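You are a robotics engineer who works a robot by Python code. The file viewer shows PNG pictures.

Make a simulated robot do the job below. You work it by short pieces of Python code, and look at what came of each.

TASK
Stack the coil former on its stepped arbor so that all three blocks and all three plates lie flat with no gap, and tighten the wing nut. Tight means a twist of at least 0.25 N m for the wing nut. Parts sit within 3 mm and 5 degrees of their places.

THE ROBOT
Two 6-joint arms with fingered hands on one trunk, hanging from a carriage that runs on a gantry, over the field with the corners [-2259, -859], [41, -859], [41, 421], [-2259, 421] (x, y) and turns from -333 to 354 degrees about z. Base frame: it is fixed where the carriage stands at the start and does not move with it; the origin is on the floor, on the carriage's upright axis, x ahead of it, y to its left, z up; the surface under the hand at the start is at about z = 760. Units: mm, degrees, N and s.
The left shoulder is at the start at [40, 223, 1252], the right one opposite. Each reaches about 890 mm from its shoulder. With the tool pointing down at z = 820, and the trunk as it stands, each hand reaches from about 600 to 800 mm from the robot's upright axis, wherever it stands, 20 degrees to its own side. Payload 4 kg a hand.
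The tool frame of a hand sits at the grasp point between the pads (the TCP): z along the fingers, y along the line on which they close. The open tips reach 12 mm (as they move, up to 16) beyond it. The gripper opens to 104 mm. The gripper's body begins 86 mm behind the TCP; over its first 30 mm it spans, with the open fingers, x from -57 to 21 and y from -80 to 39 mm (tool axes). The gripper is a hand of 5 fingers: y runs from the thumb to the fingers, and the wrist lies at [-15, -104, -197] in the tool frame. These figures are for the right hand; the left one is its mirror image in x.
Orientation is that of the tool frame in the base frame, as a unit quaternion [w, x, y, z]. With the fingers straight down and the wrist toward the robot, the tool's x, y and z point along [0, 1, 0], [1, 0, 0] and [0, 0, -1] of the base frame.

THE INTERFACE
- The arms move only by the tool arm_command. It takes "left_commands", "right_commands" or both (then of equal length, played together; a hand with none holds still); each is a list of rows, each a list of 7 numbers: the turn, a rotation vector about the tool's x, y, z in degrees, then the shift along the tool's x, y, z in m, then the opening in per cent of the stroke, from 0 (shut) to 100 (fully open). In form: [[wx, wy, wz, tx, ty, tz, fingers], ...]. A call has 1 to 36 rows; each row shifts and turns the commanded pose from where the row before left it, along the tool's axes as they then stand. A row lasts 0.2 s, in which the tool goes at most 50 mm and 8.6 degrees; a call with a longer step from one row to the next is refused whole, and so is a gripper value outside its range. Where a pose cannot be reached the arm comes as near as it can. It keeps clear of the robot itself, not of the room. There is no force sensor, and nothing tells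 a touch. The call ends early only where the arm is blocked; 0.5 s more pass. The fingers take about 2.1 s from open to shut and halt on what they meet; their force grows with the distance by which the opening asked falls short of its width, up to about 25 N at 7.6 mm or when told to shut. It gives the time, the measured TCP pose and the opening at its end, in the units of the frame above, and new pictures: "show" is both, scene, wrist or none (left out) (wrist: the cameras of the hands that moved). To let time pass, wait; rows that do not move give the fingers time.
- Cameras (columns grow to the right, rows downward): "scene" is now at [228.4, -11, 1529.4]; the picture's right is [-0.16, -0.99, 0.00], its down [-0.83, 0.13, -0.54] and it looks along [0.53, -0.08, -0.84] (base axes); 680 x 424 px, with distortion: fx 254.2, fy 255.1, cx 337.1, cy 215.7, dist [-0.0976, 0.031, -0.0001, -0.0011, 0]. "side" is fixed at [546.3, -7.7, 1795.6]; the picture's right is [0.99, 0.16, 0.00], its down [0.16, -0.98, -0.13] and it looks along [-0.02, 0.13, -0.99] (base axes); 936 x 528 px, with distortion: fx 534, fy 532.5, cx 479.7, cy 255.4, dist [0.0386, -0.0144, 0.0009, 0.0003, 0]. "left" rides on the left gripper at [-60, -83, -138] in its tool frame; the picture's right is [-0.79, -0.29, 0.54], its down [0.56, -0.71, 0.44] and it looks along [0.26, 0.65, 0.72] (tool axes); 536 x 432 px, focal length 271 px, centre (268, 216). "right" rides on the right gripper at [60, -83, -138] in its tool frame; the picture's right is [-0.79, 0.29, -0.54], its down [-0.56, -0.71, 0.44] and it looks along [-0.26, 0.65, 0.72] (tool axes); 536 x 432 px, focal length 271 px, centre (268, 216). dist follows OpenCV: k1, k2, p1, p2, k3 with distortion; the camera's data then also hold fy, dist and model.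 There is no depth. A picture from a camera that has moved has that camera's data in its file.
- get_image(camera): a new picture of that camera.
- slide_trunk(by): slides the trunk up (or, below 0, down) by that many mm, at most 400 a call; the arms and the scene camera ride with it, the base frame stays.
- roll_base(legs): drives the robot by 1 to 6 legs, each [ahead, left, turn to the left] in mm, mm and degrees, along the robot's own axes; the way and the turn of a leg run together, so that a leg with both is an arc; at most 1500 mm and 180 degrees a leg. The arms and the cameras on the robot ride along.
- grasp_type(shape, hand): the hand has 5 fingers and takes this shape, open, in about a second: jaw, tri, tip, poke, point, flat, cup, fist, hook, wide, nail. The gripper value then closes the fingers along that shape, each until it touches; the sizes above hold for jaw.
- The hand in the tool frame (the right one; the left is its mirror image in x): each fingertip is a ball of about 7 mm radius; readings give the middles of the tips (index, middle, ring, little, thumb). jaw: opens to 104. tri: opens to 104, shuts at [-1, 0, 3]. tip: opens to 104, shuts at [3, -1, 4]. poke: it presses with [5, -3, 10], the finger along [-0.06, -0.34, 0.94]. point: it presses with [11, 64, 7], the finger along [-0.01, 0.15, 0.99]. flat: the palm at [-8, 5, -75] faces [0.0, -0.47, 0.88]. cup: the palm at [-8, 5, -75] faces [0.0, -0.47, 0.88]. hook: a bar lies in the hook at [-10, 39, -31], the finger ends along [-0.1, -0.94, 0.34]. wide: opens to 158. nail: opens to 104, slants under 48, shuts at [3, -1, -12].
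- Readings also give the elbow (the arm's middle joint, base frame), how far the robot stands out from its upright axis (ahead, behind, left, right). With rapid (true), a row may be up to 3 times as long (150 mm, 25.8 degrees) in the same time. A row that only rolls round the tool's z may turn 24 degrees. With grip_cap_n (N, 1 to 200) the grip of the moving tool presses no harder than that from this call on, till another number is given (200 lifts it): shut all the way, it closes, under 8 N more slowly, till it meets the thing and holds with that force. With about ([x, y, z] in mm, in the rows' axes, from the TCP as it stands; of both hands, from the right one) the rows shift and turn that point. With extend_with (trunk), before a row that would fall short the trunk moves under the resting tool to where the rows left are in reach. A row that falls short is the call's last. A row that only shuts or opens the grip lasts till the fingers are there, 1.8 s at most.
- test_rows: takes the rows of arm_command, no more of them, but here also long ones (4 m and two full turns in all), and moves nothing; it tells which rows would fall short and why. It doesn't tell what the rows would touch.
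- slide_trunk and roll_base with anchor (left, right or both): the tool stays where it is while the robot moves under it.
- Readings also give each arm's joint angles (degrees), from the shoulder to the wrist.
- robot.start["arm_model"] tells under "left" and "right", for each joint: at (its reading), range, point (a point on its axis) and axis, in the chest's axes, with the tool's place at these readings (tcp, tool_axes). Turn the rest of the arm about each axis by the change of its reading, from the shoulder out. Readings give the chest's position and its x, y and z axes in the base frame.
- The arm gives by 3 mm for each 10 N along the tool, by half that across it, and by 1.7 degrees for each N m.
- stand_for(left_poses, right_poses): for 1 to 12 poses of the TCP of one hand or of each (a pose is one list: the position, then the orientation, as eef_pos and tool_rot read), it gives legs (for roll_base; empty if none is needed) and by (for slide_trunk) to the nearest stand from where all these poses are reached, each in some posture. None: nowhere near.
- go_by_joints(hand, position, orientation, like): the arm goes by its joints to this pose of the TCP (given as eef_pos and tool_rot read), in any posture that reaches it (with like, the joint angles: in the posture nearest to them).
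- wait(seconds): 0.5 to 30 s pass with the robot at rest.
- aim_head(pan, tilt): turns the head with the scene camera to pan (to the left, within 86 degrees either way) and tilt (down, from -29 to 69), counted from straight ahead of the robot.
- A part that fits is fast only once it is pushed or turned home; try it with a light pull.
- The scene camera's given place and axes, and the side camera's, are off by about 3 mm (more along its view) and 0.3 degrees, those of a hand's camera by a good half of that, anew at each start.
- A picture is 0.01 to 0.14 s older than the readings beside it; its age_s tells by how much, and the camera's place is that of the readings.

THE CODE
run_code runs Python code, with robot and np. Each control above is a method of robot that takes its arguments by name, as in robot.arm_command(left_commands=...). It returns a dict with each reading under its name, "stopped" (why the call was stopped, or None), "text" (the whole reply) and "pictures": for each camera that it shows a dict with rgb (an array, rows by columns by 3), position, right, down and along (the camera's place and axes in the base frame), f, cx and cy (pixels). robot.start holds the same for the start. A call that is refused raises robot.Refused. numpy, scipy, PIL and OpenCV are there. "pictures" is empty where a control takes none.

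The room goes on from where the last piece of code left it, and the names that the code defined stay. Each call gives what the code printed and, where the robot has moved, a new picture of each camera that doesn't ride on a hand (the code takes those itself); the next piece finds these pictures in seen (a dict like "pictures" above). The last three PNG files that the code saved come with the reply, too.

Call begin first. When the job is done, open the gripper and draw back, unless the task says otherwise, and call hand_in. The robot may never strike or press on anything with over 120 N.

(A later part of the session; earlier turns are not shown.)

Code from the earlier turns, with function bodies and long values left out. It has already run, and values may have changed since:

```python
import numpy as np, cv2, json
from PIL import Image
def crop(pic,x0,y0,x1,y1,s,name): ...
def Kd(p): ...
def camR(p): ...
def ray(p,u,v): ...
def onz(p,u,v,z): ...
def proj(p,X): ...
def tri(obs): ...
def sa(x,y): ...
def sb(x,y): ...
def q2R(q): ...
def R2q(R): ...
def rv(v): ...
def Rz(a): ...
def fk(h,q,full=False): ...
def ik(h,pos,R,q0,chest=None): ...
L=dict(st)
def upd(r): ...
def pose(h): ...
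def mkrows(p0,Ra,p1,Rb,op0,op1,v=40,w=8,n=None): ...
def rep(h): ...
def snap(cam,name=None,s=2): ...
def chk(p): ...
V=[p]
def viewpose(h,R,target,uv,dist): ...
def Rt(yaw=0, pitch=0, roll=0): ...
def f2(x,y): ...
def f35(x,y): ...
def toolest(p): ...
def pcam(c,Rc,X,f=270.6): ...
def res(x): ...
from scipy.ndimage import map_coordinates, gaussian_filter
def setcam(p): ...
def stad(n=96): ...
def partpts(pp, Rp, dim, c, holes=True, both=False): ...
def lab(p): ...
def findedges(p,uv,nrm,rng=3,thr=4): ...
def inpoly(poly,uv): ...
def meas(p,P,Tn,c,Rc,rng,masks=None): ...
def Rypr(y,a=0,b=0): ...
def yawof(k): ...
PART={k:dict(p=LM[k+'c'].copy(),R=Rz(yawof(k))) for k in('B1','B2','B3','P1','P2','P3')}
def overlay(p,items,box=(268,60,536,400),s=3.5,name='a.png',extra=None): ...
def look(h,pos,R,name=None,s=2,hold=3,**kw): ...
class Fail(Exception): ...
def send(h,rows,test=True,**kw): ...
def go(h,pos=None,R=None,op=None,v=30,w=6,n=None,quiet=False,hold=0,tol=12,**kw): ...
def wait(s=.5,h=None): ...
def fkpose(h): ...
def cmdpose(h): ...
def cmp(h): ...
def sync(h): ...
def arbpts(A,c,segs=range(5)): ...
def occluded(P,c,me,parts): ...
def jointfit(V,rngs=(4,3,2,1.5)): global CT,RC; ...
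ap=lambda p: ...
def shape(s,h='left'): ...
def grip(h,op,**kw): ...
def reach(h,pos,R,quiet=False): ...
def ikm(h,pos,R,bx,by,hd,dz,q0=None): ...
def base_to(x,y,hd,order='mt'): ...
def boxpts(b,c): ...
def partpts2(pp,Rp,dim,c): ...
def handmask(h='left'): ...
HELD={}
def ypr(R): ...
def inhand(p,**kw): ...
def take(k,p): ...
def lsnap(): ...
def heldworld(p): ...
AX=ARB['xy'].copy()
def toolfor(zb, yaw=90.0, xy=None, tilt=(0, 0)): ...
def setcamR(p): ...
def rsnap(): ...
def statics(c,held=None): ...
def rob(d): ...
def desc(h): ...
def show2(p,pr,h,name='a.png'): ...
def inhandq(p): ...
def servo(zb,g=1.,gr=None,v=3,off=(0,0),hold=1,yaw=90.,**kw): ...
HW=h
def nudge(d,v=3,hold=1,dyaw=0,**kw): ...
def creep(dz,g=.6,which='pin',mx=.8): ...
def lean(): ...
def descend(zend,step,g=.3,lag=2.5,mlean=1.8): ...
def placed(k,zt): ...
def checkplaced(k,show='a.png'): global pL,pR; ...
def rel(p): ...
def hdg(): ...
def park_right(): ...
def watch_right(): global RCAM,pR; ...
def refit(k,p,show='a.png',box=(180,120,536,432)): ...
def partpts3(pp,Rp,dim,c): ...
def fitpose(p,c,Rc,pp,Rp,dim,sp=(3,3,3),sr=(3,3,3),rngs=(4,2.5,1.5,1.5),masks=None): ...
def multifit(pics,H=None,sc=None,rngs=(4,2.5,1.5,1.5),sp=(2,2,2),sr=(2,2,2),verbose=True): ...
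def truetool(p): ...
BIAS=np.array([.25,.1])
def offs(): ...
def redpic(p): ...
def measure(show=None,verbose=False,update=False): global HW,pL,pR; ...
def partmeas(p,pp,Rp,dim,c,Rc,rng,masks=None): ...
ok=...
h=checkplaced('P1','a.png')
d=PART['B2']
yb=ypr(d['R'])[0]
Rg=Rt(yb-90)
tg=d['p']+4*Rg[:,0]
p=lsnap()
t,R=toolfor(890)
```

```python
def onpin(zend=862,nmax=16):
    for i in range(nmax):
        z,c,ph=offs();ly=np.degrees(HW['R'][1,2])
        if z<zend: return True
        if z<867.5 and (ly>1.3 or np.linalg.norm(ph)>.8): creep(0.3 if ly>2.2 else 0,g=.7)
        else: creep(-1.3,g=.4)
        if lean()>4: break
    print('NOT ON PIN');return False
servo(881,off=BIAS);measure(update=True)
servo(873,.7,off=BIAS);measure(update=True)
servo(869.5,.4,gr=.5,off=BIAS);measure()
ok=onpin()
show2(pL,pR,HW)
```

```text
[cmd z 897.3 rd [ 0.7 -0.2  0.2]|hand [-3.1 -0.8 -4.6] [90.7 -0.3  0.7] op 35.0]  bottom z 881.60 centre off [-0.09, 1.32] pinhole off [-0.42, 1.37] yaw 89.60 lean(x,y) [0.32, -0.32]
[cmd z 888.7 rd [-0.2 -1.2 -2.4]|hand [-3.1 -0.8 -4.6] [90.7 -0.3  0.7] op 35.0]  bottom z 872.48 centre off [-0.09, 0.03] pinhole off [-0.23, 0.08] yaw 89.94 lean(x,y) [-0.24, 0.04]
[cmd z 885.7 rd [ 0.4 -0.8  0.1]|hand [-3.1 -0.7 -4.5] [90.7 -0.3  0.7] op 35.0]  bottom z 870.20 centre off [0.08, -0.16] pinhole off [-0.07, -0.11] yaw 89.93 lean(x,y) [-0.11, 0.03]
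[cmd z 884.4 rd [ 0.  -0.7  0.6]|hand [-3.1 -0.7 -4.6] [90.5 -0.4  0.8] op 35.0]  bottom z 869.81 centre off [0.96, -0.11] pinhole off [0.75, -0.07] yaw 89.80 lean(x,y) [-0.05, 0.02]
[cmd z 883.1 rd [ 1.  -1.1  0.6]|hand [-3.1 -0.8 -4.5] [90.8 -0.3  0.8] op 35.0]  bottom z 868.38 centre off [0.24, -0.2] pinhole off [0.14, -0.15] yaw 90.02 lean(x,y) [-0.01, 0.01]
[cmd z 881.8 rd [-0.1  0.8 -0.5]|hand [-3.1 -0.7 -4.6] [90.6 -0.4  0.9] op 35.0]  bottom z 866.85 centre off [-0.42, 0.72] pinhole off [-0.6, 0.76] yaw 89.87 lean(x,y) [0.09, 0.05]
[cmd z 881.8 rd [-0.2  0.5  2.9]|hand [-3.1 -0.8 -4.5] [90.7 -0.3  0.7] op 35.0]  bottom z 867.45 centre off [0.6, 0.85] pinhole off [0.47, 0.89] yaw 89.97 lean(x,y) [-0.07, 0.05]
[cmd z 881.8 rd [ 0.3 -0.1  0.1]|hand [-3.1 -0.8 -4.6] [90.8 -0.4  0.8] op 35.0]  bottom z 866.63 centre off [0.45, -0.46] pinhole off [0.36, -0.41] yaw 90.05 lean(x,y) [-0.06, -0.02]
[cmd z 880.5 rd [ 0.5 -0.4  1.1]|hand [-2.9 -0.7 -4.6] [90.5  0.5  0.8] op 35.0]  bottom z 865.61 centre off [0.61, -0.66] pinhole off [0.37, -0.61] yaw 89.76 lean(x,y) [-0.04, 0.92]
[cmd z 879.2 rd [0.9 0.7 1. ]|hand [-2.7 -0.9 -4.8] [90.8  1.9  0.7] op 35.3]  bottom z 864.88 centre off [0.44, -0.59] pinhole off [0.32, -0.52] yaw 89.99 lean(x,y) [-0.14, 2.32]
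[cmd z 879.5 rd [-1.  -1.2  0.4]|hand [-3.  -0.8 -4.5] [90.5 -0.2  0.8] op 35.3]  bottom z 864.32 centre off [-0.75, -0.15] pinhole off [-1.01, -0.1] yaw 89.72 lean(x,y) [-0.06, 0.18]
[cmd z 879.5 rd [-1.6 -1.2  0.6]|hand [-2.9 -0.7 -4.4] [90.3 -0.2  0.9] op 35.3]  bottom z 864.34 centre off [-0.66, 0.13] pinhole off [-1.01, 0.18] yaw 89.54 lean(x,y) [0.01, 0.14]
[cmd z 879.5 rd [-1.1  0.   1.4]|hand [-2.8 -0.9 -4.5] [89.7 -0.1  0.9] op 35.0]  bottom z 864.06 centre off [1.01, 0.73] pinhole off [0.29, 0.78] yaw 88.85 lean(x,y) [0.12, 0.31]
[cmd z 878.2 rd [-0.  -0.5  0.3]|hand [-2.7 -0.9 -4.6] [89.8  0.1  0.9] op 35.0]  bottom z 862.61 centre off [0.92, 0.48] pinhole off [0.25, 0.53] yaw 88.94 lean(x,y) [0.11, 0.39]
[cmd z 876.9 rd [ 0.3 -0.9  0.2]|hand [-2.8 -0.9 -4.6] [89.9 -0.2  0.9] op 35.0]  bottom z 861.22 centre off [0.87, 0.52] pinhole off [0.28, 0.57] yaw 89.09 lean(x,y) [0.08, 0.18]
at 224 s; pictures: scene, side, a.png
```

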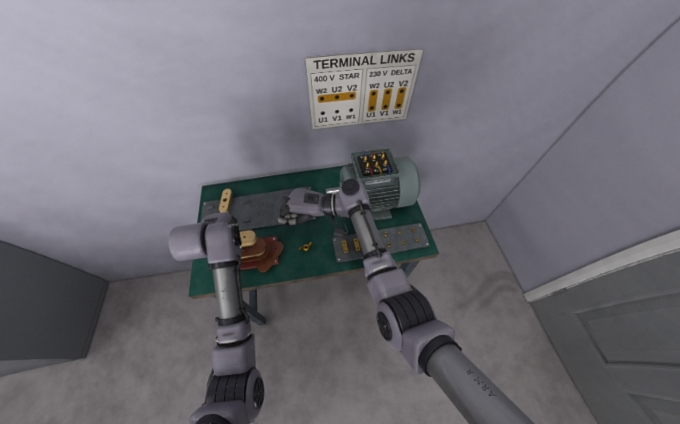

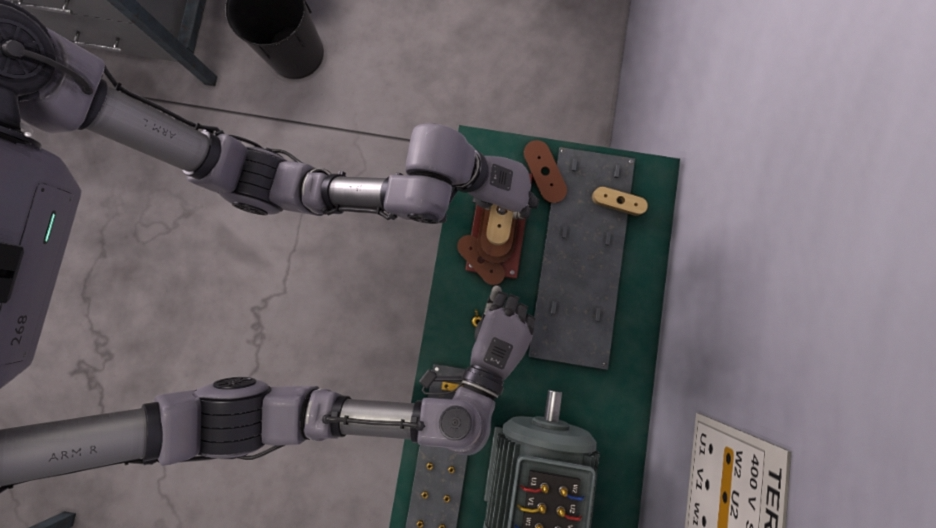

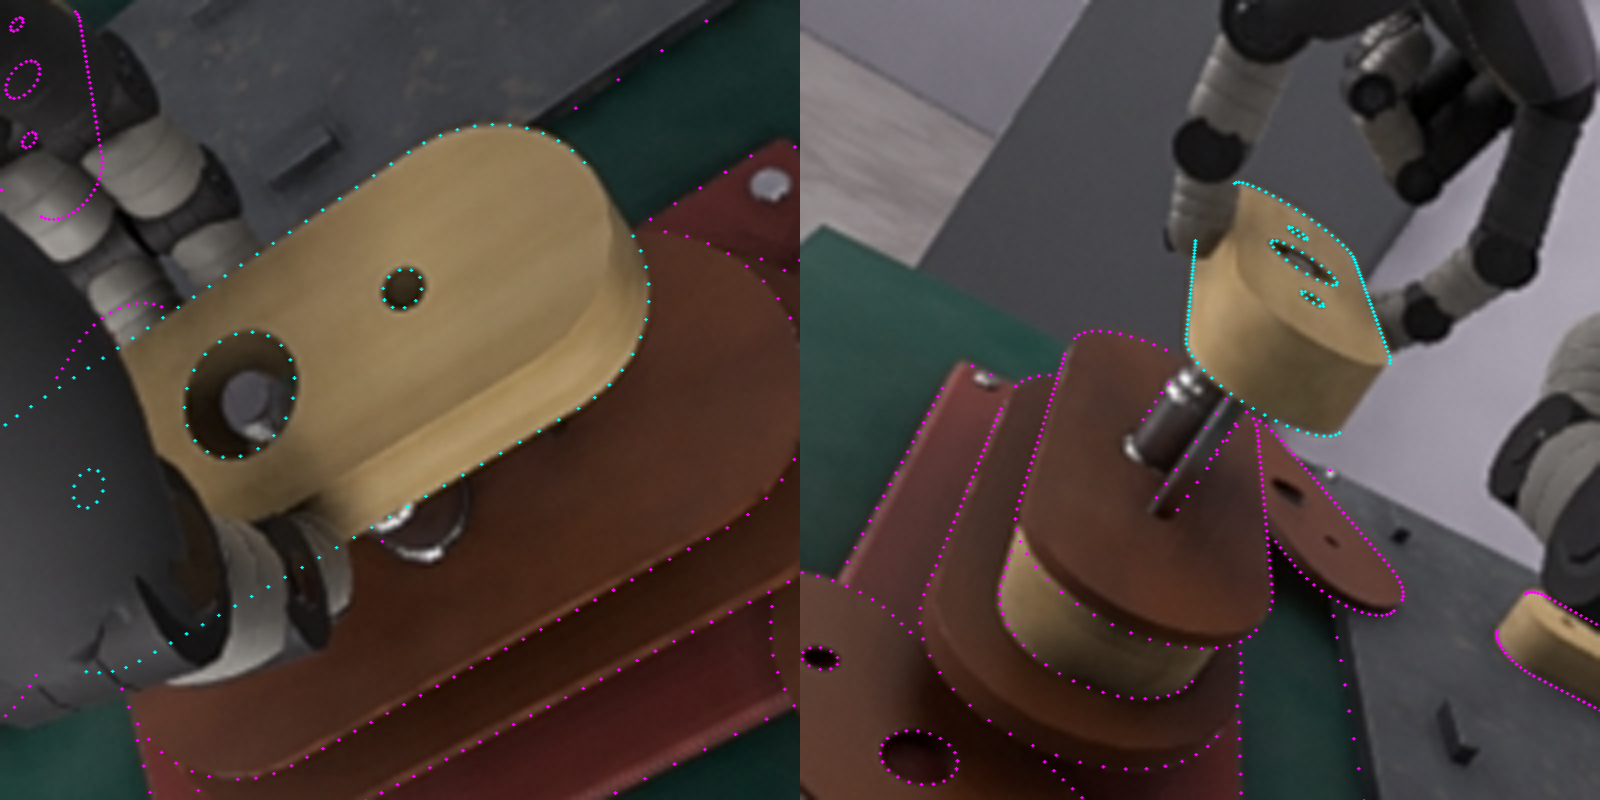

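```python
BIAS=np.array([-.1,.3])
ok=descend(843,6,g=.4,mlean=2.2)
if ok: ok=descend(832,2,g=.4,mlean=2.2)
if ok: ok=descend(816.5,4,g=.25,mlean=2.2,lag=2)
show2(pL,pR,HW)
```

```text
[cmd z 870.9 rd [-0.9  0.1  0.2]|hand [-3.1 -0.7 -4.3] [90.8 -0.7  1. ] op 34.5]  bottom z 855.44 centre off [-0.12, 0.32] pinhole off [-0.24, 0.37] yaw 90.00 lean(x,y) [0.18, -0.37]
[cmd z 864.9 rd [0.  0.5 1.6]|hand [-3.2 -0.8 -4.3] [90.7  0.1  1. ] op 34.0]  bottom z 850.42 centre off [0.51, 0.2] pinhole off [0.3, 0.25] yaw 89.82 lean(x,y) [0.2, 0.49]
[cmd z 858.9 rd [-1.5 -0.9  0.2]|hand [-2.9 -0.7 -4.2] [89.9 -0.7  0.9] op 34.4]  bottom z 843.72 centre off [0.08, 0.06] pinhole off [-0.51, 0.11] yaw 89.09 lean(x,y) [-0.03, -0.37]
[cmd z 858.2 rd [-1.6 -0.3  0.2]|hand [-2.8 -0.7 -4.2] [89.6 -0.7  1. ] op 34.4]  bottom z 843.03 centre off [0.49, 0.1] pinhole off [-0.25, 0.15] yaw 88.80 lean(x,y) [0.08, -0.31]
[cmd z 856.2 rd [-0.3 -1.1  0.5]|hand [-2.9 -0.8 -4.3] [90.   0.1  1. ] op 34.9]  bottom z 841.01 centre off [0.92, 0.18] pinhole off [0.38, 0.23] yaw 89.19 lean(x,y) [0.23, 0.47]
[cmd z 854.2 rd [-0.5  0.4  0.1]|hand [-3.1 -0.7 -4.3] [90.7  0.4  1. ] op 35.0]  bottom z 838.86 centre off [0.53, 0.25] pinhole off [0.31, 0.3] yaw 89.79 lean(x,y) [0.22, 0.77]
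[cmd z 852.2 rd [ 1.4 -0.4  0.2]|hand [-3.2 -0.8 -4.5] [91.   0.   0.9] op 35.0]  bottom z 836.62 centre off [0.34, 0.11] pinhole off [0.32, 0.16] yaw 90.17 lean(x,y) [0.19, 0.45]
[cmd z 850.2 rd [-0.5 -1.   0.2]|hand [-3.3 -0.7 -4.5] [91.2 -0.3  0.9] op 35.0]  bottom z 834.93 centre off [0.25, 0.16] pinhole off [0.35, 0.21] yaw 90.41 lean(x,y) [0.15, 0.1]
[cmd z 848.2 rd [-0.8  0.  -0.7]|hand [-3.2 -0.7 -4.4] [90.8 -0.3  1. ] op 35.0]  bottom z 832.47 centre off [0.23, 0.16] pinhole off [0.12, 0.2] yaw 90.00 lean(x,y) [0.25, 0.11]
[cmd z 844.2 rd [-0.1  0.6  0.5]|hand [-3.1 -0.7 -4.4] [90.9 -0.1  1. ] op 35.0]  bottom z 829.12 centre off [-0.26, 0.49] pinhole off [-0.3, 0.53] yaw 90.13 lean(x,y) [0.27, 0.32]
[cmd z 840.2 rd [-0.7 -0.3  1.2]|hand [-3.2 -0.6 -4.2] [90.9 -0.3  1.1] op 35.0]  bottom z 825.41 centre off [-0.12, 0.43] pinhole off [-0.18, 0.47] yaw 90.12 lean(x,y) [0.37, 0.09]
[cmd z 836.2 rd [ 0.  -0.4  0. ]|hand [-2.8 -0.8 -3.8] [89.7 -0.8  1.1] op 33.3]  bottom z 820.51 centre off [0.44, 0.49] pinhole off [-0.27, 0.55] yaw 88.85 lean(x,y) [0.3, -0.49]
[cmd z 832.2 rd [-1.1 -2.   0.7]|hand [-2.7 -0.6 -3.9] [89.8 -0.9  1. ] op 33.3]  bottom z 816.84 centre off [0.05, 0.54] pinhole off [-0.58, 0.59] yaw 89.02 lean(x,y) [0.25, -0.54]
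at 233 s; pictures: scene, side, a.png
```

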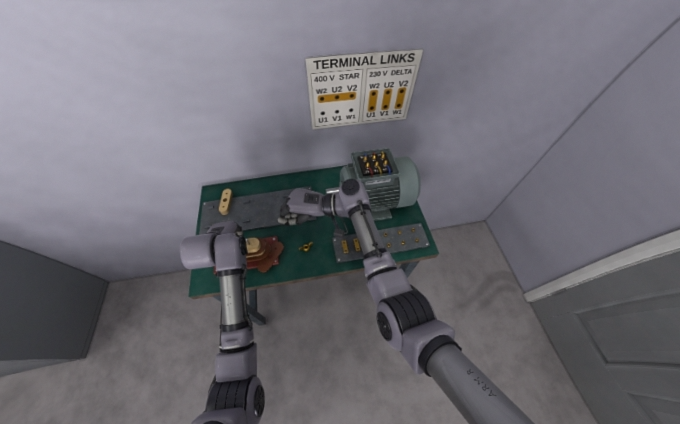

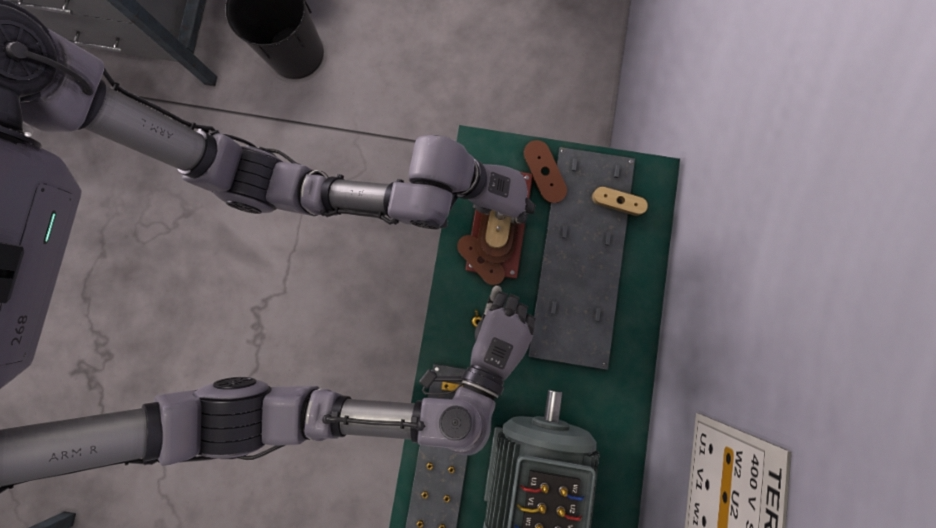

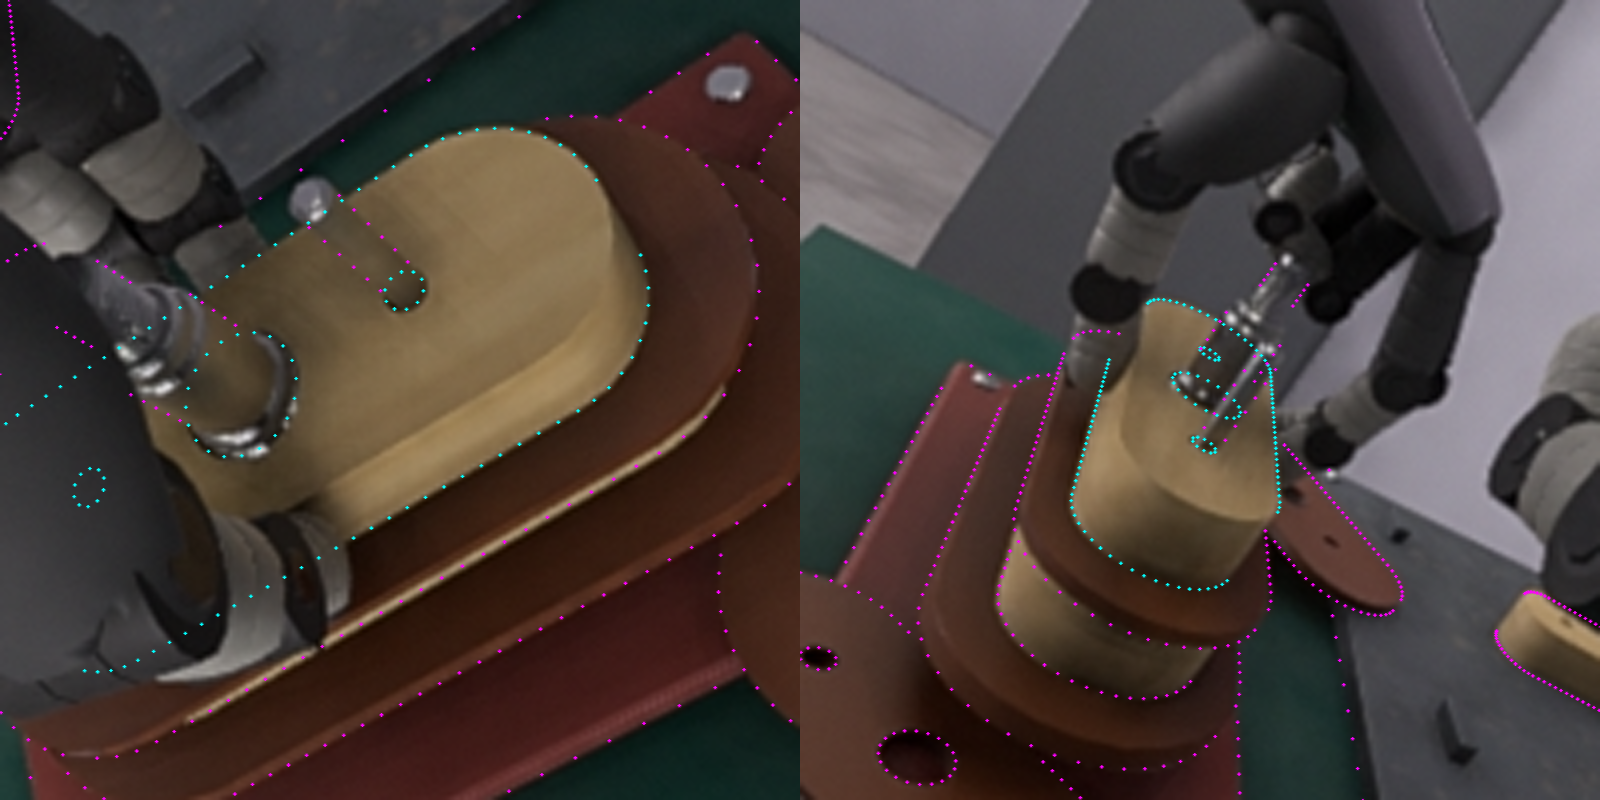

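```python
nudge([0,0,-1.3]);measure()
grip('left',54)
placed('B2',836.2)
nudge([0,0,25],v=8);h=checkplaced('B2','a.png');PART['B2'].update(p=h['p'],R=h['R'])
go('left',[551,200,930],v=20,quiet=True)
grip('left',56)
d=PART['P2'];yb=ypr(d['R'])[0];Rg=Rt(yb+90);tg=d['p']+34*Rg[:,0]-1.5*Rg[:,1];print(tg)
reach('left',[*tg[:2],775],Rg)
go('left',[*tg[:2],920],Rg)
go('left',[*tg[:2],815],Rg,v=12,hold=1);p=lsnap();refit('P2',p,'b.png',(200,120,536,432))
```

```text
[cmd z 830.9 rd [-1.4 -0.3  2. ]|hand [-2.9 -0.5 -4.1] [90.2 -0.4  1.4] op 34.3]  bottom z 816.20 centre off [-0.11, 0.57] pinhole off [-0.55, 0.62] yaw 89.38 lean(x,y) [0.65, -0.04]
left 54 opening 55.4 [[-8.0, 35.8, 3.6], [9.8, 34.9, 4.2], [25.7, -6.4, -56.1], [42.0, -9.4, -62.7], [0.2, -36.1, 2.7]] t 235.4
  cams [[-0.4, -0.36, -0.1, 0.06, -0.13, -0.04], [0.16, -0.09, 0.38, -0.02, -0.03, 0.0]] n [(319, 93), (434, 96)] rms 0.71
  bottom z 816.19 centre off [-0.13, 0.59] pinhole off [-0.61, 0.64] yaw 89.30 lean(x,y) [0.77, -0.05]
left 56 opening 57.1 [[-8.0, 35.8, 3.6], [9.5, 35.7, 4.7], [25.7, -7.5, -55.9], [42.0, -9.4, -62.7], [1.2, -37.6, 3.0]] t 238.3
[605.2 337.  773. ]
left [605.2 337.  775. ] [ 33.9   5.4   0.   54.9 -16.7 -57.8  36.9] 0.0 every row is in reach
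left t 240.0 pos [603.1 338.  920.8] err [-2.1  1.   0.8] roterr [0.06, 0.1, 0.36] open 57.1 q [38.3, 6.6, 0.0, 75.3, -13.2, -81.7, 29.4] chest z 1253.3
left t 242.3 pos [603.8 337.6 813.9] err [-1.4  0.6 -1.1] roterr [0.21, 0.15, 0.1] open 57.1 q [33.8, 5.7, 0.0, 62.5, -15.4, -65.1, 34.4] chest z 1253.3
P2 [624.9 309.3 773. ] [-57.8  -0.1  -1.3] moved [ 0.2  0.2 -0.1]
at 242 s; pictures: scene, side, a.png, b.png
```

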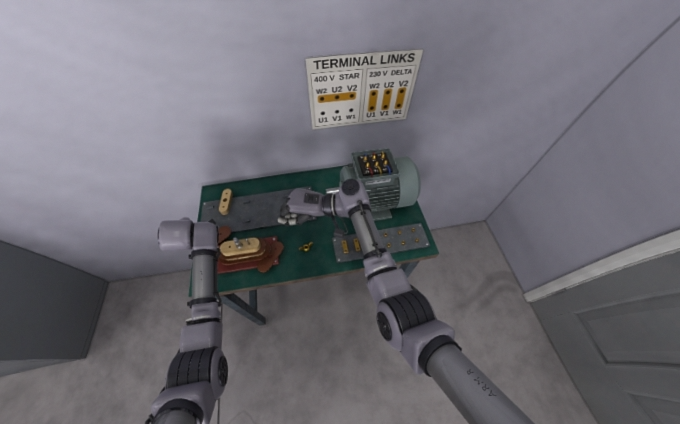

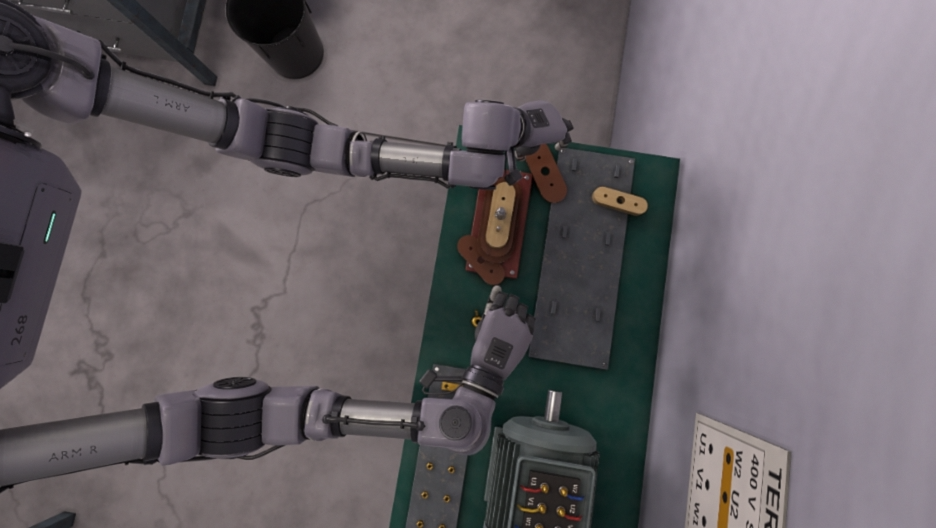

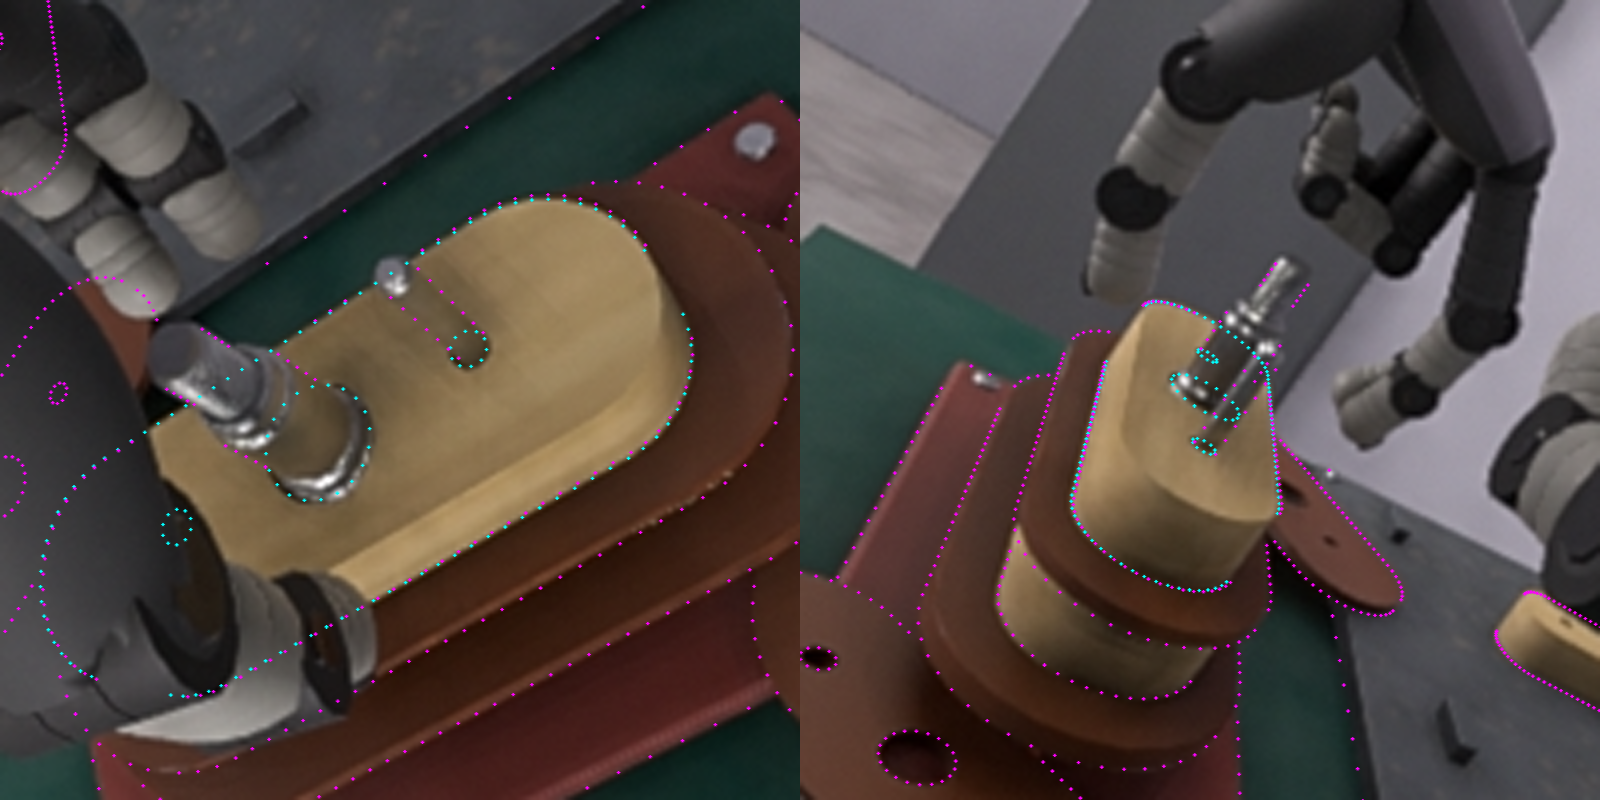

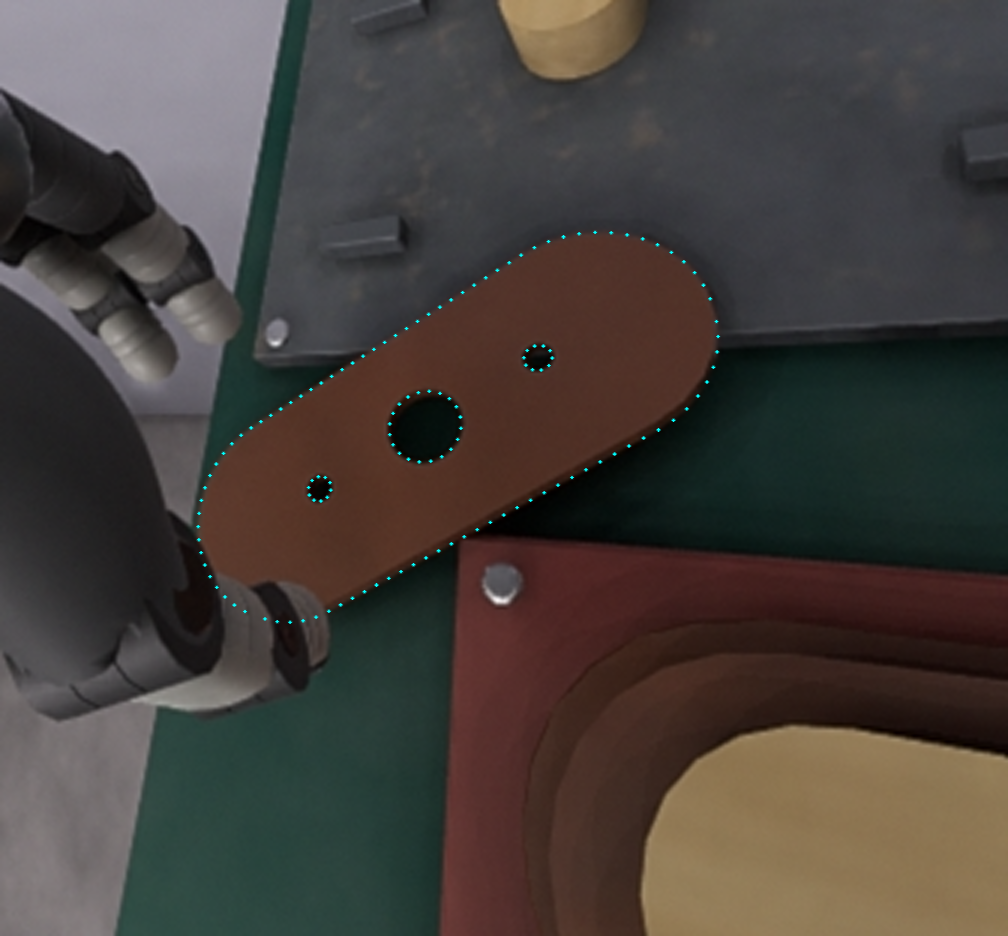

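```python
def fine(tg,n=2,k=None):
    for i in range(n):
        p=lsnap();multifit([p],None,verbose=False);t,R=truetool(p);e=np.array(tg)-t;print('  tool',t,'err',e)
        if np.linalg.norm(e)<.6: break
        nudge(e*.8,v=2)
    return p
go('left',[*tg[:2],788],v=8,hold=1,quiet=True);fine([*tg[:2],788])
nudge([0,0,-13.2],v=2.5);p0=fine([*tg[:2],774.6],1)
grip('left',0,grip_cap_n=10);wait(.5,'left')
p=lsnap();multifit([p],None,verbose=False);p['t'],p['R']=truetool(p);take('P2',p);inhand(p)
a=overlay(p0,[heldworld(p)],(200,120,460,360),3,None);b=overlay(p,[heldworld(p)],(200,120,460,360),3,None)
Image.fromarray(np.hstack([a,b])).save('a.png')
```

```text
tool [605.1 336.2 788.5] err [ 0.1  0.8 -0.5]
  tool [604.9 336.7 787.4] err [0.3 0.3 0.6]
  tool [605.2 338.1 774.7] err [ 0.  -1.  -0.1]
left 0 opening 46.1 [[-8.2, 30.0, 4.8], [9.6, 30.2, 4.5], [25.7, -7.1, -61.1], [41.5, -10.2, -67.7], [0.1, -30.6, 3.3]] t 248.3
left t 248.8 pos [604.7 337.5 773.2] err [-0.8  0.4 -1.6] roterr [0.11, 0.2, 0.1] open 45.6 q [34.0, 5.4, 0.0, 54.8, -16.9, -57.8, 37.0] chest z 1253.3
  in hand [-33.36, -0.26, 0.73] ypr(level tool) [-90.14, 0.21, -1.36] {'n': 141, 'rms': 0.68, 'sd': [0.08, 0.12, 0.21, 0.2, 0.28, 0.21]}
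at 249 s; pictures: scene, side, a.png
```

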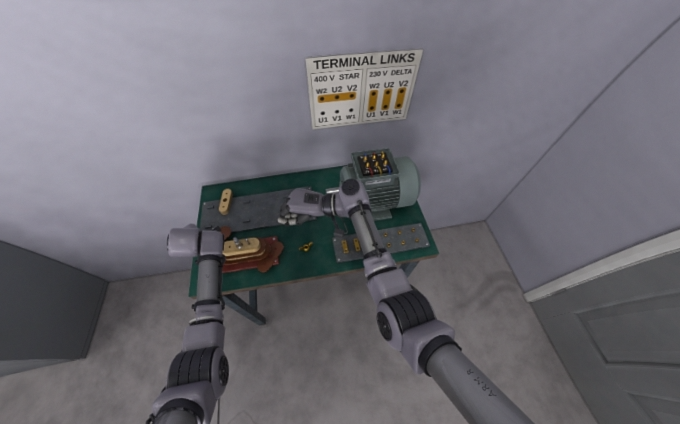

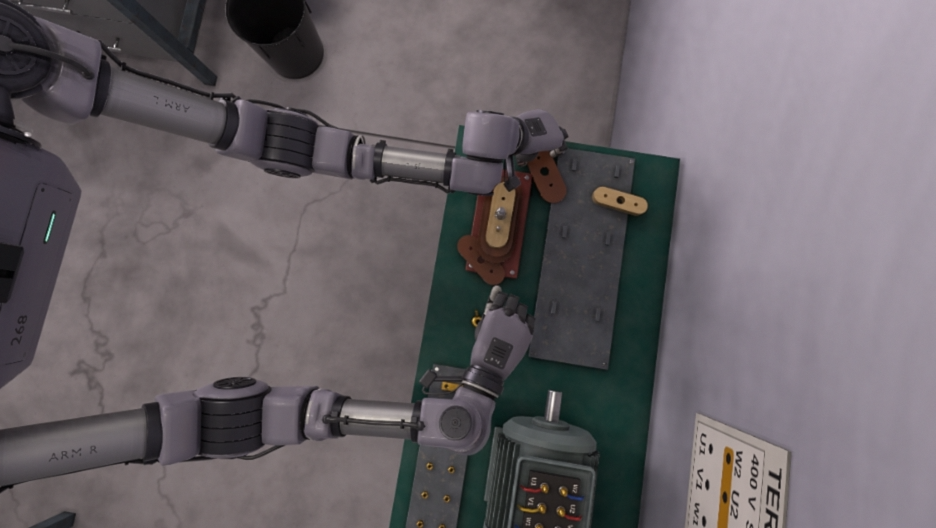

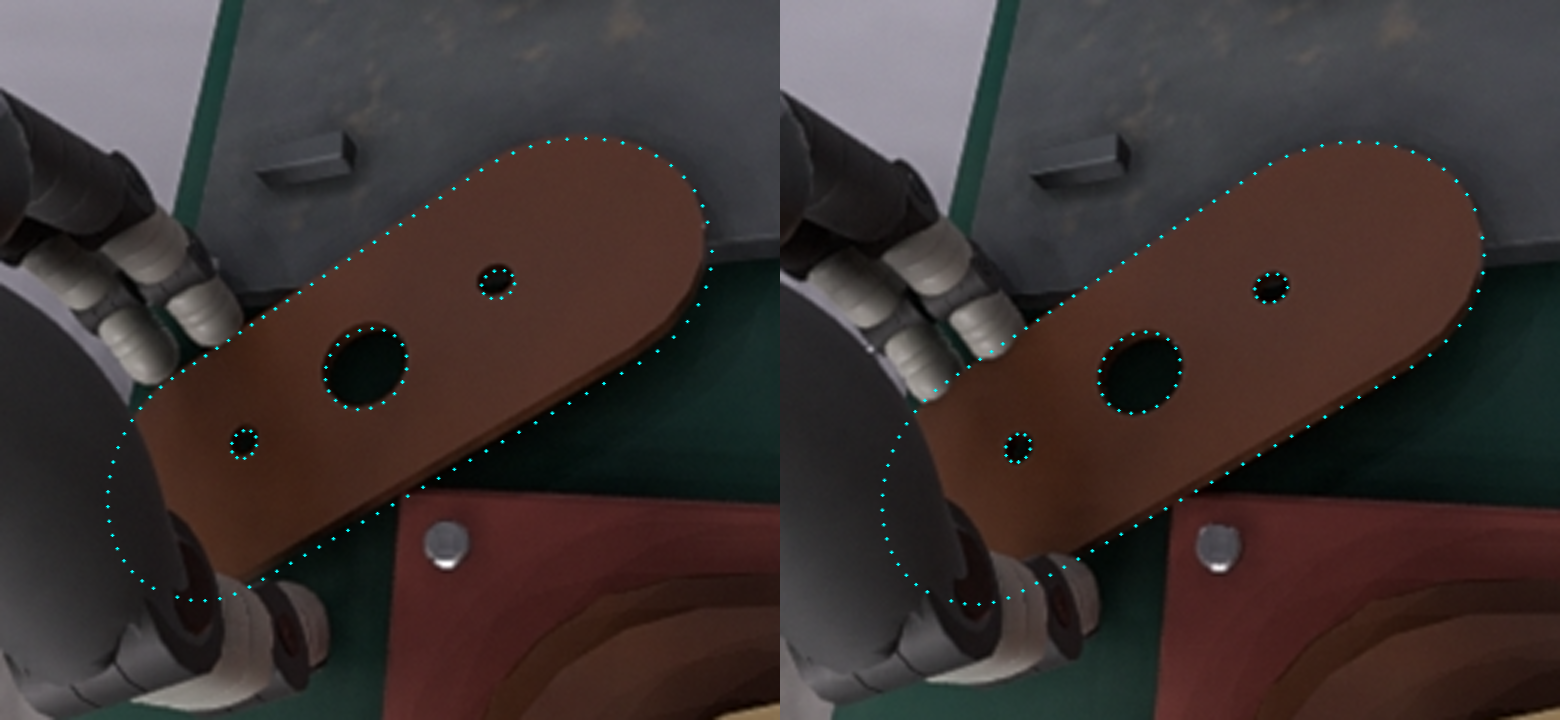

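```python
HELD['R']=HELD['R']@Rz(180)
nudge([0,0,8],v=2);p=lsnap();inhand(p,rngs=(7,4,2.5,1.5,1.5));print(L['left_opening'])
wait(2);p=lsnap();inhand(p,rngs=(7,4,2.5,1.5,1.5));print(L['left_opening'])
overlay(p,[heldworld(p)],(200,120,460,360),4,'a.png')
```

```text
in hand [-33.43, -0.35, 2.05] ypr(level tool) [89.77, -2.04, 1.04] {'n': 142, 'rms': 0.69, 'sd': [0.09, 0.13, 0.24, 0.21, 0.3, 0.22]}
45.4
  in hand [-33.65, -0.16, 2.18] ypr(level tool) [90.33, -2.42, 1.01] {'n': 141, 'rms': 0.67, 'sd': [0.09, 0.14, 0.24, 0.21, 0.3, 0.22]}
45.2
at 252 s; pictures: scene, side, a.png
```

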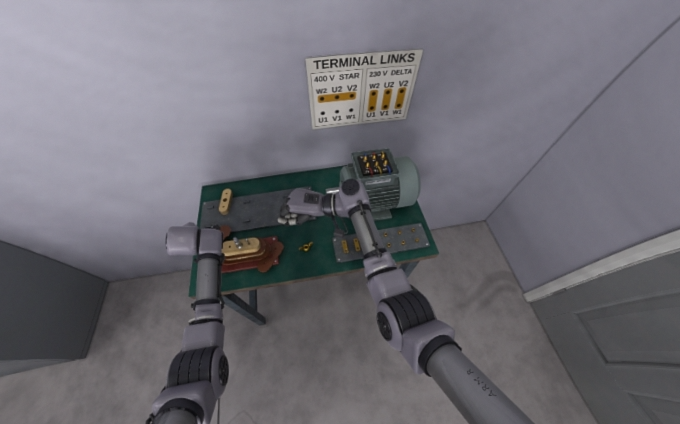

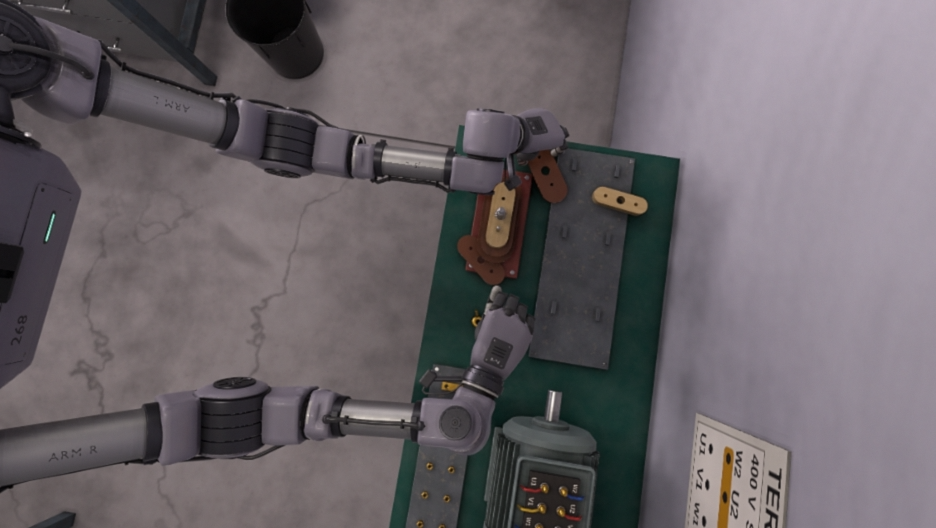

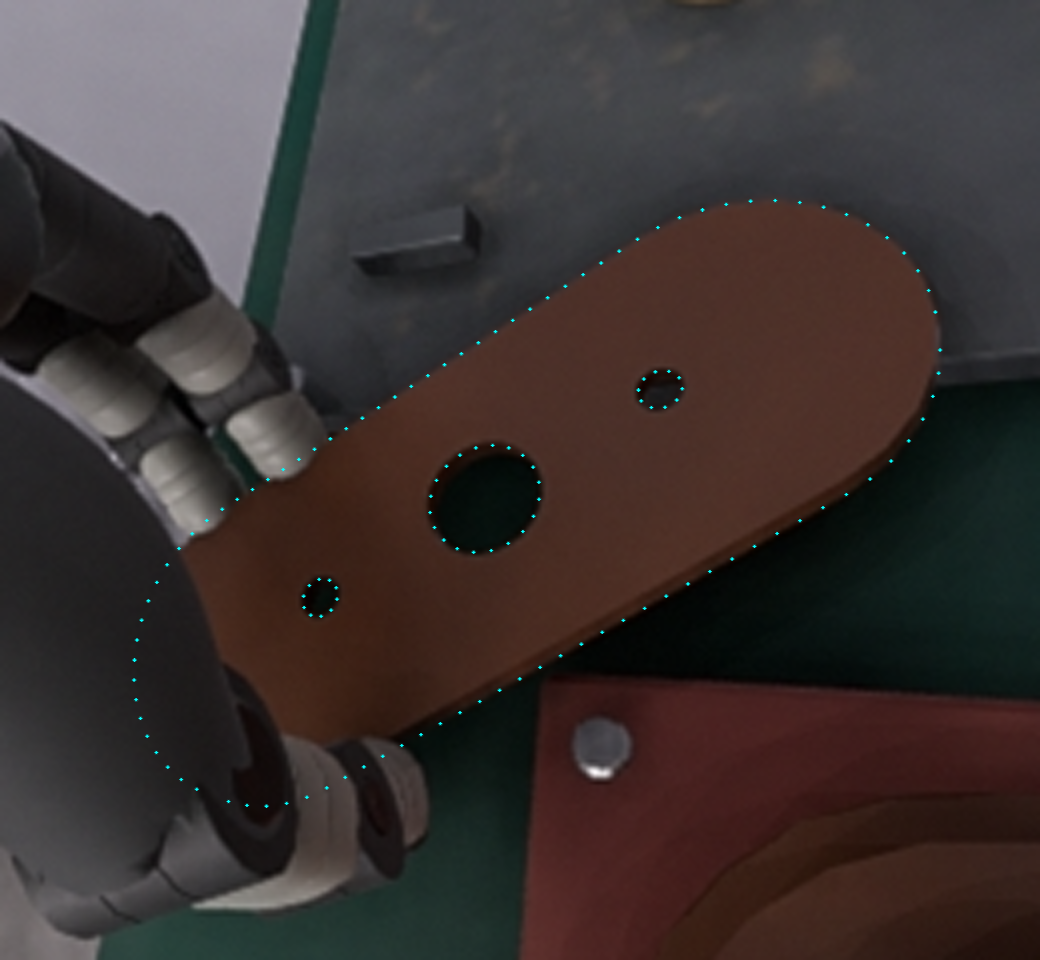

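```python
nudge([0,0,135],v=12);p=lsnap();inhand(p,rngs=(7,4,2.5,1.5,1.5))
t,R=toolfor(912);go('left',t,R,v=15,w=4)
p=lsnap();inhand(p,rngs=(7,4,2.5,1.5,1.5))
t,R=toolfor(890);go('left',t,R,v=8,hold=2)
measure(None,True,update=True);measure(None,update=True)
def show2(p,pr,h,name='a.png'):
    a=overlay(p,[h],(235,150,455,370),3.6,None,extra=statics(p['c'],h)[0])
    b=overlay(pr,[h],(60,110,280,330),3.6,None,extra=statics(pr['c'],h)[0])
    Image.fromarray(np.hstack([a,b])).save(name)
show2(pL,pR,HW)
```

```text
in hand [-34.04, 0.85, 4.33] ypr(level tool) [90.46, -2.69, 0.45] {'n': 140, 'rms': 0.7, 'sd': [0.07, 0.18, 0.32, 0.25, 0.3, 0.23]}
left t 257.6 pos [546.5 229.  920.1] err [-3.8 -1.2  1.4] roterr [-0.06, -0.03, -0.02] open 45.2 q [27.3, 1.4, 0.0, 98.3, 3.2, -88.0, 2.4] chest z 1253.3
  in hand [-33.46, -0.2, 2.19] ypr(level tool) [90.01, -2.46, 2.28] {'n': 138, 'rms': 0.67, 'sd': [0.08, 0.13, 0.23, 0.2, 0.28, 0.21]}
left t 258.9 pos [548.8 229.1 894.8] err [-2.3 -0.4  0. ] roterr [-0.3, -0.31, 0.06] open 45.2 q [24.4, 0.9, 0.0, 97.2, 2.2, -82.0, 2.5] chest z 1253.3
  cams [[0.28, -0.59, -0.21, -0.03, -0.12, 0.01], [0.24, -0.2, 0.51, -0.01, -0.02, 0.0]] n [(349, 139), (471, 125)] rms 0.68
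  bottom z 889.88 centre off [-1.86, -0.95] pinhole off [-1.93, -0.91] yaw 90.08 lean(x,y) [-0.65, 0.26]
[cmd z 894.8 rd [-2.3 -0.4  0. ]|hand [-33.5  -0.3   2.2] [90.  -2.5  2. ] op 45.2]  bottom z 889.88 centre off [-1.86, -0.95] pinhole off [-1.93, -0.91] yaw 90.08 lean(x,y) [-0.65, 0.26]
[cmd z 894.8 rd [-2.3 -0.4  0. ]|hand [-33.5  -0.2   2.3] [90.  -2.5  1.9] op 45.2]  bottom z 889.84 centre off [-1.82, -0.93] pinhole off [-1.9, -0.89] yaw 90.06 lean(x,y) [-0.73, 0.26]
at 259 s; pictures: scene, side, a.png
```

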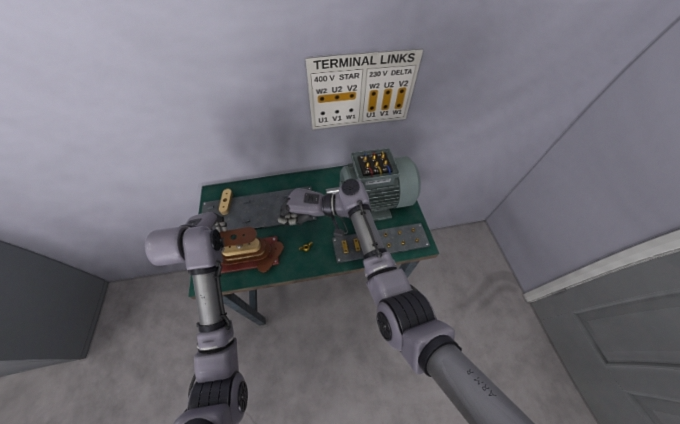

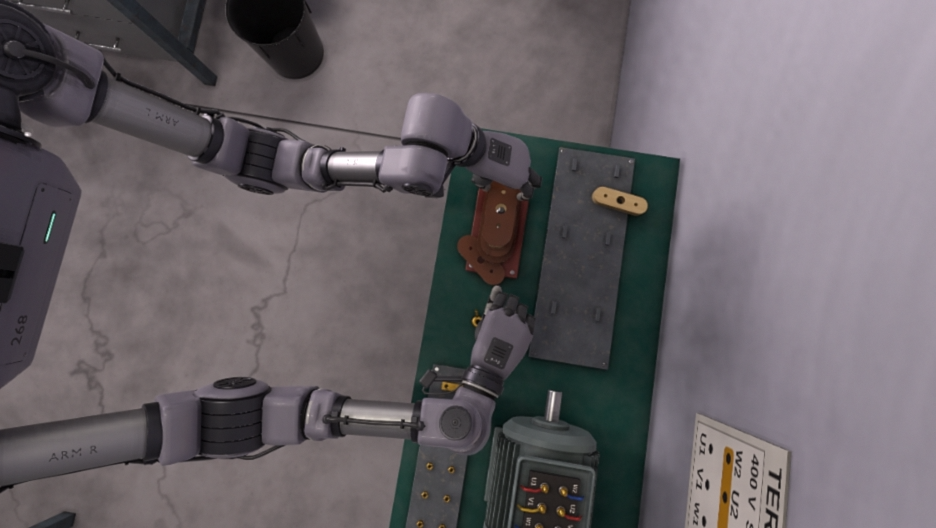

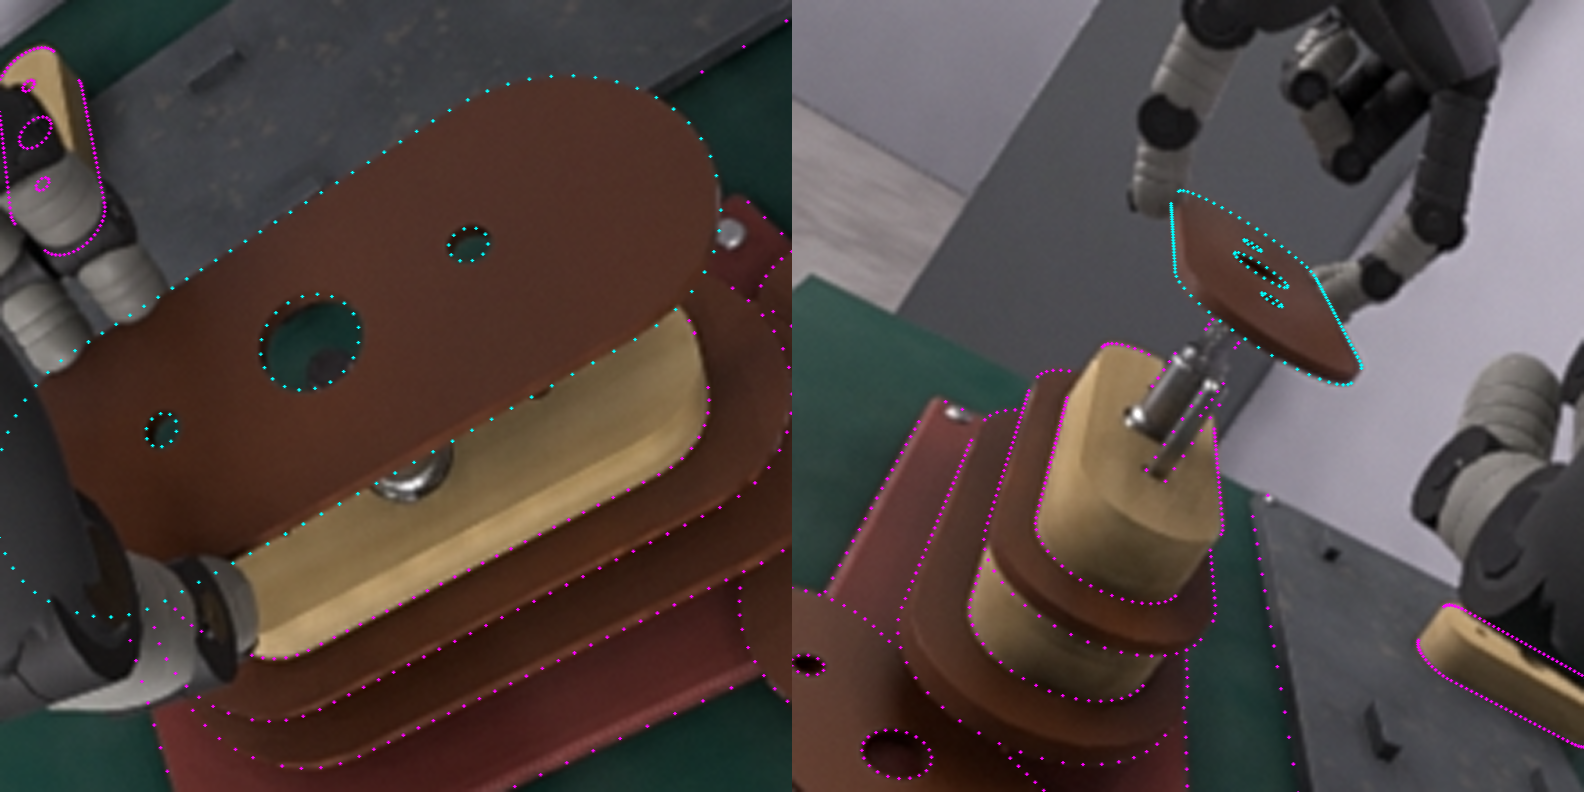

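```python
BIAS=np.array([0,.2])
servo(882.5,.8,off=BIAS);measure(update=True)
servo(874,.6,off=BIAS);measure(update=True)
servo(870,.4,gr=.5,off=BIAS);measure()
ok=onpin()
show2(pL,pR,HW)
```

```text
[cmd z 887.5 rd [-1.9 -1.2 -1.1]|hand [-33.5  -0.3   2.1] [90.  -2.4  2.1] op 45.2]  bottom z 882.00 centre off [-0.5, 0.05] pinhole off [-0.6, 0.09] yaw 90.03 lean(x,y) [-0.01, 0.14]
[cmd z 879.6 rd [-0.8 -0.8  0.4]|hand [-33.5  -0.3   2.3] [89.9 -2.4  1.9] op 45.2]  bottom z 874.71 centre off [0.41, 0.12] pinhole off [0.28, 0.16] yaw 89.96 lean(x,y) [0.08, -0.2]
[cmd z 874.8 rd [-1.9 -0.2  0.9]|hand [-33.6  -0.2   2.4] [90.  -2.5  1.9] op 45.2]  bottom z 870.12 centre off [-0.02, -0.15] pinhole off [-0.08, -0.11] yaw 90.10 lean(x,y) [0.02, -0.3]
[cmd z 873.5 rd [-1.8 -0.1  0.9]|hand [-33.6  -0.2   2.3] [90.  -2.4  1.9] op 45.2]  bottom z 868.81 centre off [-0.09, 0.07] pinhole off [-0.17, 0.11] yaw 90.05 lean(x,y) [0.04, -0.23]
[cmd z 872.2 rd [-0.9 -0.5  0.1]|hand [-33.5  -0.3   2.3] [90.  -2.4  1.9] op 45.2]  bottom z 867.62 centre off [0.03, 0.14] pinhole off [-0.06, 0.19] yaw 90.04 lean(x,y) [0.06, -0.2]
[cmd z 870.9 rd [-2.  -1.4  0.2]|hand [-33.5  -0.2   2.3] [90.  -2.4  1.9] op 45.2]  bottom z 865.95 centre off [-0.09, 0.03] pinhole off [-0.17, 0.07] yaw 90.06 lean(x,y) [0.08, -0.19]
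[cmd z 869.6 rd [ 0.7 -1.3  1.3]|hand [-33.4  -0.7   1.9] [89.5 -1.6  1.9] op 45.1]  bottom z 864.96 centre off [0.6, 0.55] pinhole off [0.24, 0.59] yaw 89.52 lean(x,y) [0.05, 0.5]
[cmd z 868.3 rd [-2.4  0.   0.6]|hand [-33.3  -0.6   2.3] [89.6 -2.3  1.9] op 45.1]  bottom z 863.28 centre off [0.29, 0.85] pinhole off [-0.01, 0.89] yaw 89.65 lean(x,y) [0.05, -0.1]
[cmd z 867.0 rd [-2.4 -1.2 -0.3]|hand [-33.7  -0.2   3.1] [89.8 -3.3  2.2] op 44.1]  bottom z 861.14 centre off [0.19, 0.63] pinhole off [0.05, 0.68] yaw 89.95 lean(x,y) [0.32, -1.13]
at 265 s; pictures: scene, side, a.png
```

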